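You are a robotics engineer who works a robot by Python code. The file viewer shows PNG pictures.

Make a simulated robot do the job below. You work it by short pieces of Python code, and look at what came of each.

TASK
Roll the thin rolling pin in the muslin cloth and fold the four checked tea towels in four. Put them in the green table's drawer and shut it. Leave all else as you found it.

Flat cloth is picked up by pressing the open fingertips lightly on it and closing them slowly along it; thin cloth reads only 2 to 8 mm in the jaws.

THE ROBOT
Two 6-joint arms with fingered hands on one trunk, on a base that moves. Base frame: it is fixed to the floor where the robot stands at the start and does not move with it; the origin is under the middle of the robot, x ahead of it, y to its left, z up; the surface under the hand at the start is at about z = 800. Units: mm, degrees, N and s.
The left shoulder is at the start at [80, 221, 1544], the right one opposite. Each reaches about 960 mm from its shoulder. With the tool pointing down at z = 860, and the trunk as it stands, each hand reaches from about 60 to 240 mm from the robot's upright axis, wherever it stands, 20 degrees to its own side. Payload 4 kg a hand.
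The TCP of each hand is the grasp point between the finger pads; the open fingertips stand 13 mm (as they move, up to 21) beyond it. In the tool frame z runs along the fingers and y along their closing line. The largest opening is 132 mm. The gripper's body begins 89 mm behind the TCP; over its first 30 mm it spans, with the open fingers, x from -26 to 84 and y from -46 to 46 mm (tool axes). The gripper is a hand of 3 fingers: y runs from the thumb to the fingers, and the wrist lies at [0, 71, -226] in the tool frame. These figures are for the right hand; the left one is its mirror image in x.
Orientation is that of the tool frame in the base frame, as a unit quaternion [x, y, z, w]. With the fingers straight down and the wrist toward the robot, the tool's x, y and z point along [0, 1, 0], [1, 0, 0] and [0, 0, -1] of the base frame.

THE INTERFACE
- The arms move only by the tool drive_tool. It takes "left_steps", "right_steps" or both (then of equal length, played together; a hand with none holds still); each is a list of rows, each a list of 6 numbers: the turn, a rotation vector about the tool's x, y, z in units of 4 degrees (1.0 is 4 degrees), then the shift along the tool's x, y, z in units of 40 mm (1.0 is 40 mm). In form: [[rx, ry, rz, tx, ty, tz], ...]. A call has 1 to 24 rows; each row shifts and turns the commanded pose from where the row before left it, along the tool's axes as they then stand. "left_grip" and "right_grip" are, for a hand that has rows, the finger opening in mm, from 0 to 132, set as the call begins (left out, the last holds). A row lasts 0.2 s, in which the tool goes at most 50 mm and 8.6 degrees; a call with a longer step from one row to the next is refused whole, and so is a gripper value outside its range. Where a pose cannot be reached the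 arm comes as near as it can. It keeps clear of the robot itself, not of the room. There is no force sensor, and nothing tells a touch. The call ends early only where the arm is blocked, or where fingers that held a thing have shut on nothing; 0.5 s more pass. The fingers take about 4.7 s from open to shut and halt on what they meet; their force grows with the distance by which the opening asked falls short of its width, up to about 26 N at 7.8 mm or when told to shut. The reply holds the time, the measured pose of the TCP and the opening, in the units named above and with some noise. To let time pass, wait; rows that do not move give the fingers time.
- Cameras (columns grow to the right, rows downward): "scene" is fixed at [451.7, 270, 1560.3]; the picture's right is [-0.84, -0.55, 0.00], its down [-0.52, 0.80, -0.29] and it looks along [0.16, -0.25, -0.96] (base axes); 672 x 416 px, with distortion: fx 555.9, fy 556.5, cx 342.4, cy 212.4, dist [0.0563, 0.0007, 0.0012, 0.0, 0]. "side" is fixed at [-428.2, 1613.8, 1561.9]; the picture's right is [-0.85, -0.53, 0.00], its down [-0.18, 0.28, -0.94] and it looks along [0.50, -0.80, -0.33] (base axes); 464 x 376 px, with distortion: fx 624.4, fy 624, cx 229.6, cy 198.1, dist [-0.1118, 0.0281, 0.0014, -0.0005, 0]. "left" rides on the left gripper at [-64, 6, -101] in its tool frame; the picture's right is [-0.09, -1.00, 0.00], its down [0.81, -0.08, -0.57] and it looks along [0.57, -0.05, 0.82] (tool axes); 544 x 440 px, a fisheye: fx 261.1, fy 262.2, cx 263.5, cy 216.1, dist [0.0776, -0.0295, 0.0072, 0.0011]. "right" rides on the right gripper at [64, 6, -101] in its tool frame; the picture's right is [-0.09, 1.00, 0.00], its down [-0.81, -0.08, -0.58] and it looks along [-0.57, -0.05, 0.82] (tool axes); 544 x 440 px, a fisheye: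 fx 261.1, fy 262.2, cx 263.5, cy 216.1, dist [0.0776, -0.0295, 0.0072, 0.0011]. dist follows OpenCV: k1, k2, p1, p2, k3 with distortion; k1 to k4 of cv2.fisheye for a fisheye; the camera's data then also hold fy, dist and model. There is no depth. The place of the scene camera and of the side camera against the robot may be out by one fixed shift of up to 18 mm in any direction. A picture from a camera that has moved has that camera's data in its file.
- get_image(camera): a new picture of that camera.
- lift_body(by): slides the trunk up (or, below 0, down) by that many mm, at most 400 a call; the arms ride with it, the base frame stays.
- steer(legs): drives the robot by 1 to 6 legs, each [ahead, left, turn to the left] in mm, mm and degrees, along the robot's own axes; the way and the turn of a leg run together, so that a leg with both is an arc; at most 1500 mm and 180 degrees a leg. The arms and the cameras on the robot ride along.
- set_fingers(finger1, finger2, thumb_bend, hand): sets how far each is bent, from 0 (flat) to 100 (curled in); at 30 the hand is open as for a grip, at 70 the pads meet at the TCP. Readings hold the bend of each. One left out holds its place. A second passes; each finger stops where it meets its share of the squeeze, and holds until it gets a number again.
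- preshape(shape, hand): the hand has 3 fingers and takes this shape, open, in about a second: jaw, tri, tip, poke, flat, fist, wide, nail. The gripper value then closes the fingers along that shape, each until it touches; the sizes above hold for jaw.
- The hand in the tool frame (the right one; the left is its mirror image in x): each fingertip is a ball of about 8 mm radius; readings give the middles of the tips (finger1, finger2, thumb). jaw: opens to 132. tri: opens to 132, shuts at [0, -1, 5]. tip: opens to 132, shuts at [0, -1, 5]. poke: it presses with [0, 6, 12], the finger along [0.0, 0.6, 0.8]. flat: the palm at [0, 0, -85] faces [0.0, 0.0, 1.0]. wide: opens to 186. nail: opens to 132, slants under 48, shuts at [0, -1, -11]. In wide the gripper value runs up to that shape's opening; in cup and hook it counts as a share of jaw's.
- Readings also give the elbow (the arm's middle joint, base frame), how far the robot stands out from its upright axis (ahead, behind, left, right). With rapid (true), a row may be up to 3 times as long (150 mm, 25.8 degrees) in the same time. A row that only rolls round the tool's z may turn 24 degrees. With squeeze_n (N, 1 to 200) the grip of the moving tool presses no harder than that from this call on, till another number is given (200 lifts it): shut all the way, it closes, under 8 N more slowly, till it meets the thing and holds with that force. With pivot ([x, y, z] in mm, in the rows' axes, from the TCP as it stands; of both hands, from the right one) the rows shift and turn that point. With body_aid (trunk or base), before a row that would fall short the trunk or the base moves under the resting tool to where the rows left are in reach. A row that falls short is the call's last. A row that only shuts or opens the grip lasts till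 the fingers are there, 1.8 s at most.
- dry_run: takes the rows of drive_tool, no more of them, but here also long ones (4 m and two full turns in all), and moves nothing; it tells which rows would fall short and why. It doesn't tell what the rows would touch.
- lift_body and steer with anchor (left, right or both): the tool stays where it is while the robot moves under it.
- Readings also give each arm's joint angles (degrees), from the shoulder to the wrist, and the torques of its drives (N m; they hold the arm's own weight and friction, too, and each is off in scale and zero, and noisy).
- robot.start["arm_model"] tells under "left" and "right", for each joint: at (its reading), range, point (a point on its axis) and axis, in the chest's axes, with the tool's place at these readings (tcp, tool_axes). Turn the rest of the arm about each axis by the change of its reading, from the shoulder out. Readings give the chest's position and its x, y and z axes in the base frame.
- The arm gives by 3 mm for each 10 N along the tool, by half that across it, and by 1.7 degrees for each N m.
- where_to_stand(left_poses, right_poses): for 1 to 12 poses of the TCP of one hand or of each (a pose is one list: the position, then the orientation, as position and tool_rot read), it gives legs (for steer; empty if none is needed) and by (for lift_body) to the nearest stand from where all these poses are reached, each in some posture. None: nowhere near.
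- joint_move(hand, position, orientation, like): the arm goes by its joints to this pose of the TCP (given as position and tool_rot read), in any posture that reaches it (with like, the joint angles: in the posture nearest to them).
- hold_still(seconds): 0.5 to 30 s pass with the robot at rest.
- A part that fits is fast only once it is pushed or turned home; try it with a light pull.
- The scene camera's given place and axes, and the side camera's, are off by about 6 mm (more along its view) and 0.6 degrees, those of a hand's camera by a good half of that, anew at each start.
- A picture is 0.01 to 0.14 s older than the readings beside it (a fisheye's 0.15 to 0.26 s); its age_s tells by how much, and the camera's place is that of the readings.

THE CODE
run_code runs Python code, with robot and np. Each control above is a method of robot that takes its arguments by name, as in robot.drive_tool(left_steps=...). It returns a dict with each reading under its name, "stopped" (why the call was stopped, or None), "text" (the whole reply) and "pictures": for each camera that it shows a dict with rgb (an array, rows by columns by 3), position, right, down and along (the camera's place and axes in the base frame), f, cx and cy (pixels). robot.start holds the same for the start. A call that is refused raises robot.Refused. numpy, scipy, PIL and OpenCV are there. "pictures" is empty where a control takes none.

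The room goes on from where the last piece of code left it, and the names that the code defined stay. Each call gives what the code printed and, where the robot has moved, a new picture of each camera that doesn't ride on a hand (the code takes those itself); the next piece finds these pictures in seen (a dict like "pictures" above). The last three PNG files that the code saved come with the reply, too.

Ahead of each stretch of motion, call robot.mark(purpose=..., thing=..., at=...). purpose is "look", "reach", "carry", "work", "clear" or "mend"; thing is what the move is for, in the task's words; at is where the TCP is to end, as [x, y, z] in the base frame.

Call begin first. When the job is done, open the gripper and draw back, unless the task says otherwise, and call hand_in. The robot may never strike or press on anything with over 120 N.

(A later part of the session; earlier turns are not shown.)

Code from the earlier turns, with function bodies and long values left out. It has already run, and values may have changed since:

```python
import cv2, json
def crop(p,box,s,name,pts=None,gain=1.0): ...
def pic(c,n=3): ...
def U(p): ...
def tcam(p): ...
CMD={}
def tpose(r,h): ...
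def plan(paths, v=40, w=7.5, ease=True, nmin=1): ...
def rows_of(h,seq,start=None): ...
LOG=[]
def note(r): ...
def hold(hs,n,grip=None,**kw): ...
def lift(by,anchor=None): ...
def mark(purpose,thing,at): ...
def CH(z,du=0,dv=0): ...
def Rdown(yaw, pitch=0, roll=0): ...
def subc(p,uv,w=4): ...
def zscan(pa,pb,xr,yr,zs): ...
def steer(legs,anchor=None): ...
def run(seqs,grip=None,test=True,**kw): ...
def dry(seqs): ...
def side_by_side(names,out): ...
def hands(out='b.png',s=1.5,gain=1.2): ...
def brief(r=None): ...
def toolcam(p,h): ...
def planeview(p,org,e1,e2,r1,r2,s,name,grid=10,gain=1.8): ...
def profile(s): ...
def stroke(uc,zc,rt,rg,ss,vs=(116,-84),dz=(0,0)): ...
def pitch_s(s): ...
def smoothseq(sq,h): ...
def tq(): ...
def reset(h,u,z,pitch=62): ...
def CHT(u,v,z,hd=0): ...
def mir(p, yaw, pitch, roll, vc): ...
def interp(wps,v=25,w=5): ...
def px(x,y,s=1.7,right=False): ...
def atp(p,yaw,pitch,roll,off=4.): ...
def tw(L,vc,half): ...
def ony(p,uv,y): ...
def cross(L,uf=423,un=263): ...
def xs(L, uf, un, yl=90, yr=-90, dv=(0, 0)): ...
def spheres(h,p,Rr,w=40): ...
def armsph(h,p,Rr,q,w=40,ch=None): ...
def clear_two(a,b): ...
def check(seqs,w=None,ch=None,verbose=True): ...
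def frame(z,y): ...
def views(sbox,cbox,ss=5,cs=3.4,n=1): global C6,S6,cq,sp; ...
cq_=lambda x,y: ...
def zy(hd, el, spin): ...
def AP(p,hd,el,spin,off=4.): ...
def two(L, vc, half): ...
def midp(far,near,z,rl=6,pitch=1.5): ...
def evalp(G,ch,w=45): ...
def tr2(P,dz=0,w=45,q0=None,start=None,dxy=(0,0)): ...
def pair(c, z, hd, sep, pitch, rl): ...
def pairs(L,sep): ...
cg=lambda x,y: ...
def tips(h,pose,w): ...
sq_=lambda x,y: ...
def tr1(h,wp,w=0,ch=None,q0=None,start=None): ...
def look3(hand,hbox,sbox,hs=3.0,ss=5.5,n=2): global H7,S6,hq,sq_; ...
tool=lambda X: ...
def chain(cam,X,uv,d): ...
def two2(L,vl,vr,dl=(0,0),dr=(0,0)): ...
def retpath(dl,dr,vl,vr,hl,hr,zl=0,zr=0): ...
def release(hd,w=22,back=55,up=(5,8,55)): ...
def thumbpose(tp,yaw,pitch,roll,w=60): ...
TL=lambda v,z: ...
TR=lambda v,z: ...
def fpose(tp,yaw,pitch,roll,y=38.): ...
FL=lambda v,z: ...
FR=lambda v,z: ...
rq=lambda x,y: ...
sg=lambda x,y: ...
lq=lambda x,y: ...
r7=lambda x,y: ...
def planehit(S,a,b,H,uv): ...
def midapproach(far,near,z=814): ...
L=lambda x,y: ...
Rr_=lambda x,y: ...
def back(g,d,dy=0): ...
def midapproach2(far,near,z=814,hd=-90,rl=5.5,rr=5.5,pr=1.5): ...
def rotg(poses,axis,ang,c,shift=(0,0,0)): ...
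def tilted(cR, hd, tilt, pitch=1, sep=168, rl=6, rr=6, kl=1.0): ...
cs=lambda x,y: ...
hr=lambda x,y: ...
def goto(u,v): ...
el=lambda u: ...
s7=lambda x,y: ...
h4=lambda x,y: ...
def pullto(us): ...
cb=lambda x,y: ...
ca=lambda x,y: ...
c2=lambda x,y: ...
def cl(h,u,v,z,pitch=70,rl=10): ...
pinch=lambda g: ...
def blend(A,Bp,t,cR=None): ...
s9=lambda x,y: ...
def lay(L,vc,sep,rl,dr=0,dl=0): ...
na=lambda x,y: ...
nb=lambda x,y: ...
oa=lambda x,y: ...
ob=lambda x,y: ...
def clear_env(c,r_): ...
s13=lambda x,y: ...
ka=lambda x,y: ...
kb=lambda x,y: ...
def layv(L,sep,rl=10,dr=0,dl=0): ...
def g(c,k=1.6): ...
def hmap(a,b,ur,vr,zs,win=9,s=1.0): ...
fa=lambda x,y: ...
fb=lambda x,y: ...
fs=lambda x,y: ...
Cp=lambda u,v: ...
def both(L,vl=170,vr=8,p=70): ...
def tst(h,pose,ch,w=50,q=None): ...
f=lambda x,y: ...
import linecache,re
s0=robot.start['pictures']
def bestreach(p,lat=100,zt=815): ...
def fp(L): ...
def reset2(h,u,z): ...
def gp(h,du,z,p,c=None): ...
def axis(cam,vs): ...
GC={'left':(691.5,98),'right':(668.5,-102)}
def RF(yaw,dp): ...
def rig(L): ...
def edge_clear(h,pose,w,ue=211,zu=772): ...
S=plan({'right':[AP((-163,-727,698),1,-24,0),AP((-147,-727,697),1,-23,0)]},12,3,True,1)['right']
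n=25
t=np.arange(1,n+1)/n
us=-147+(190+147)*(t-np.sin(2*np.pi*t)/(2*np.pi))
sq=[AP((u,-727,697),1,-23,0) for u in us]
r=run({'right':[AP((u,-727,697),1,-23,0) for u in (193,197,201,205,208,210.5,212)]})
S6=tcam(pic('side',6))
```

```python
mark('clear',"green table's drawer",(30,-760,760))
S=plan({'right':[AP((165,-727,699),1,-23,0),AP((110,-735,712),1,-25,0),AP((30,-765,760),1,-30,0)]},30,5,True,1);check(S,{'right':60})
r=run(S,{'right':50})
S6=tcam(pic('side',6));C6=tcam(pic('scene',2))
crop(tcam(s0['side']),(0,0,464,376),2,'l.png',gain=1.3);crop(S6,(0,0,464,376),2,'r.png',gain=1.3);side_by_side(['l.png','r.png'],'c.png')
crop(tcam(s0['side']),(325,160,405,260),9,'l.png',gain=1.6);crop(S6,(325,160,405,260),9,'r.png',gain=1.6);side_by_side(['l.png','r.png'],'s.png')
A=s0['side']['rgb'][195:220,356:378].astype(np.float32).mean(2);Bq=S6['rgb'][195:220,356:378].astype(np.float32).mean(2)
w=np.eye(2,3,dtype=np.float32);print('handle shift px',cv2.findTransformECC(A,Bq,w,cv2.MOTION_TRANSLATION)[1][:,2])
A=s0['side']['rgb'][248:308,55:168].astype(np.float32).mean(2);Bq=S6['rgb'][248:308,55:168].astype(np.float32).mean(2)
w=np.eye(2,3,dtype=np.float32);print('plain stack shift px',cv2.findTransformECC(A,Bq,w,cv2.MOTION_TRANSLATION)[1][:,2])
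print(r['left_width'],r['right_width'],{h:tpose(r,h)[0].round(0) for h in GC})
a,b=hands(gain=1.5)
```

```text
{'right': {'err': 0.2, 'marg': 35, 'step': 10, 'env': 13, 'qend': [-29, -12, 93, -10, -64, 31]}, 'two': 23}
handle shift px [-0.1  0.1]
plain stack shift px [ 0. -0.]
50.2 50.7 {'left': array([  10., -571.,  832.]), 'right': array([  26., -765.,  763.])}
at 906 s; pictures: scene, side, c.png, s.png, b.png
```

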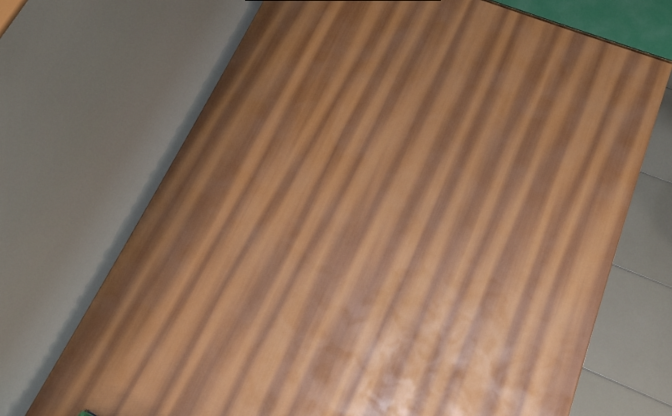

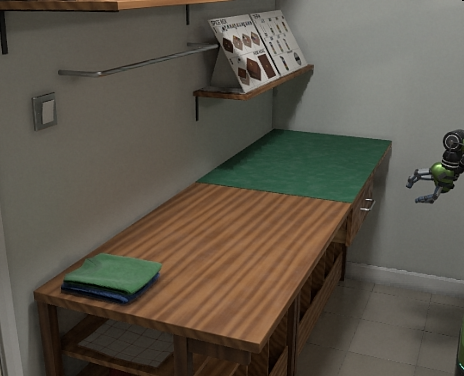

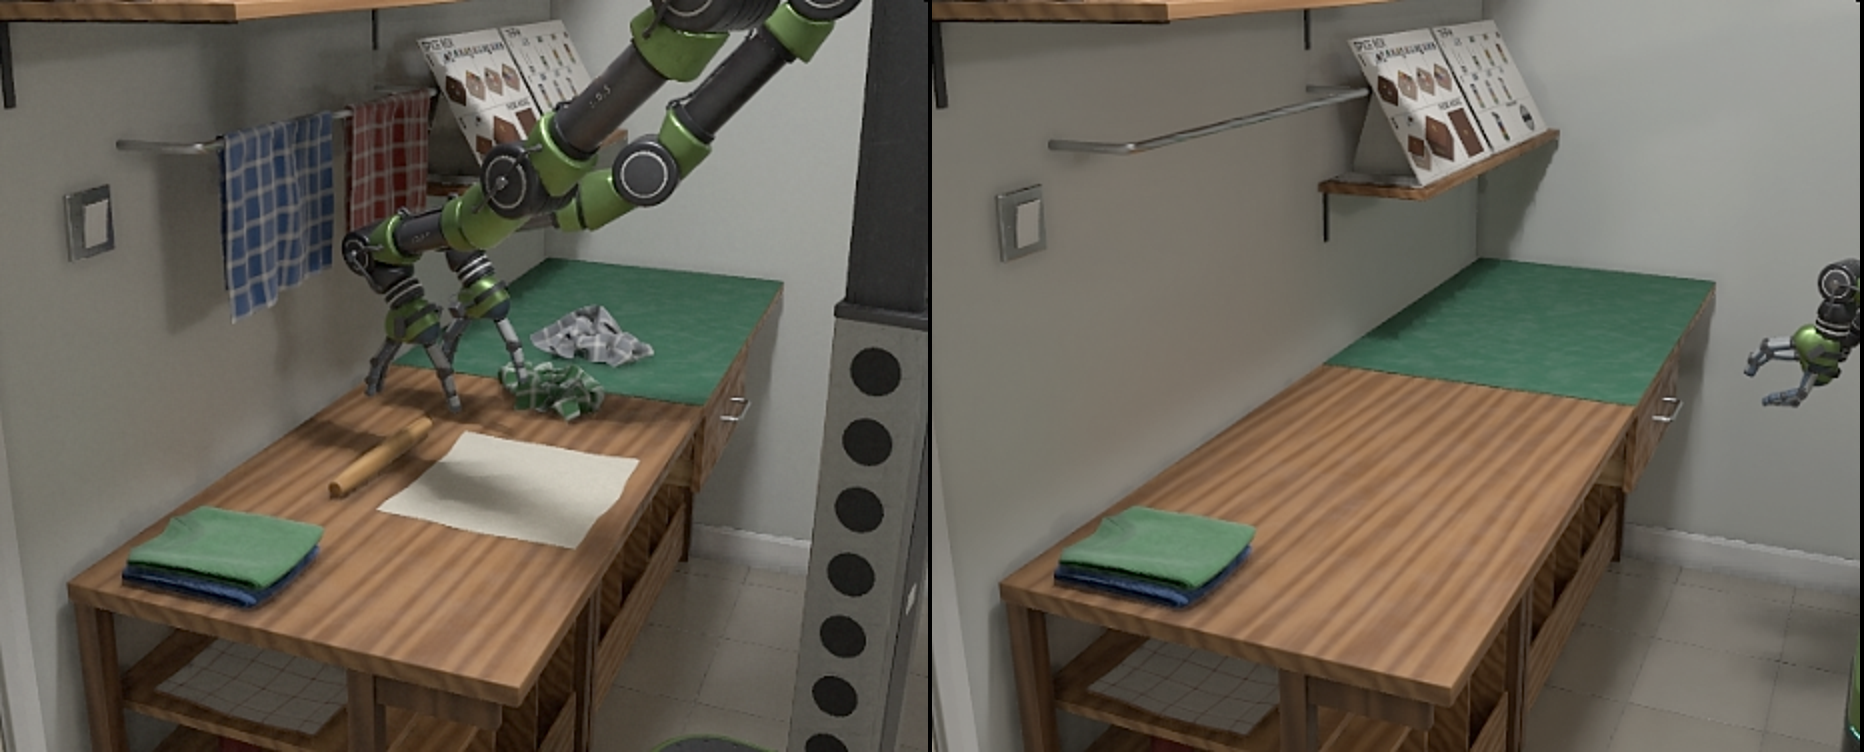

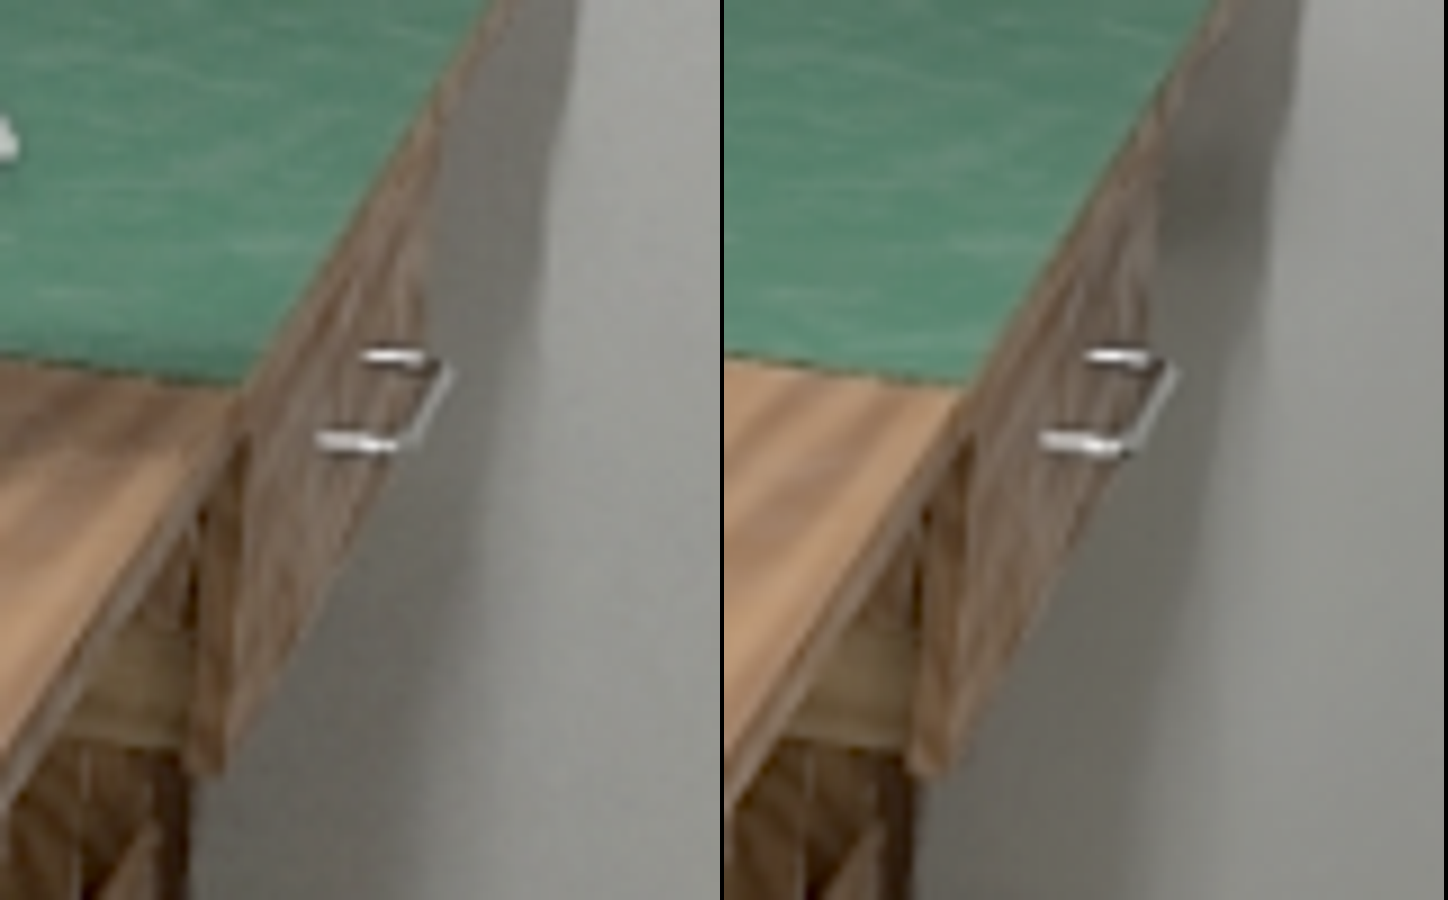

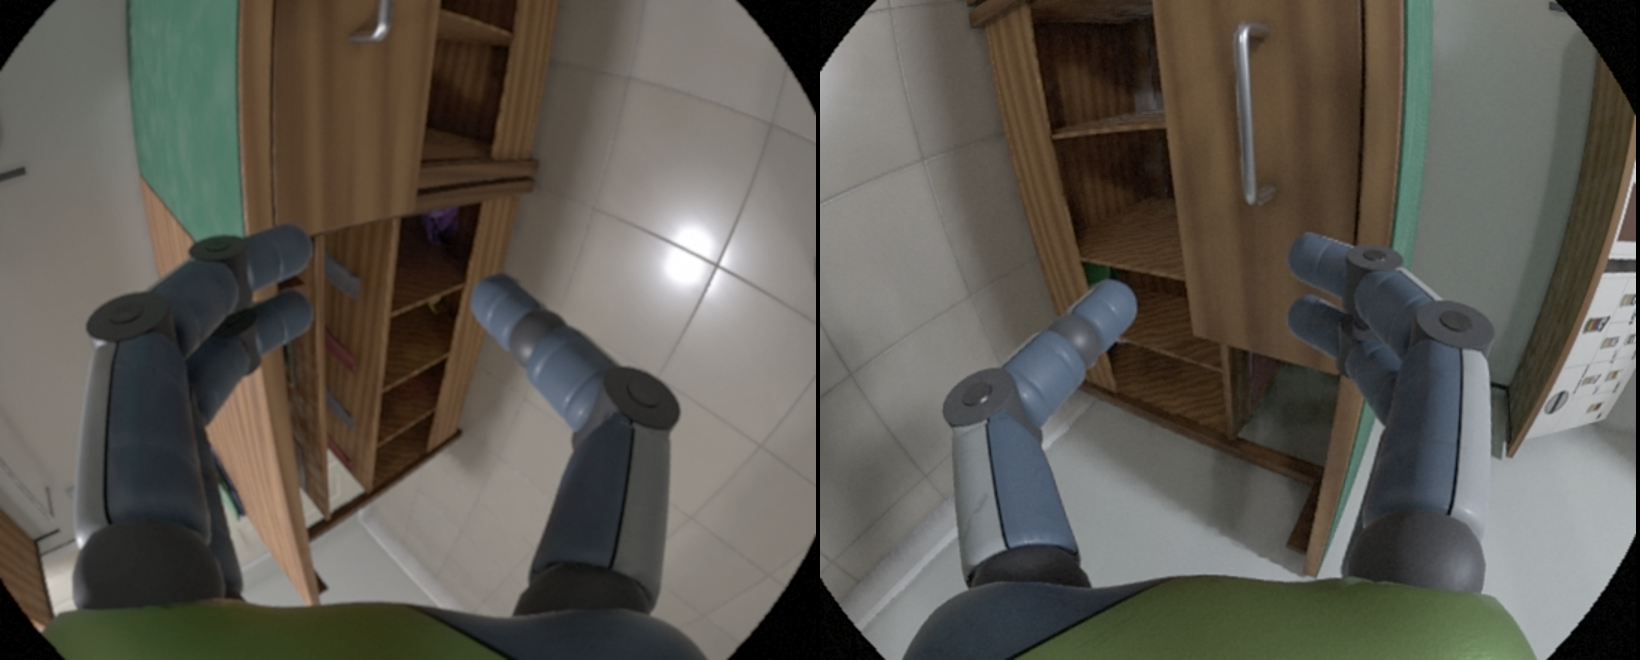

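Request:
hand_in()

```text
Handed in.
```

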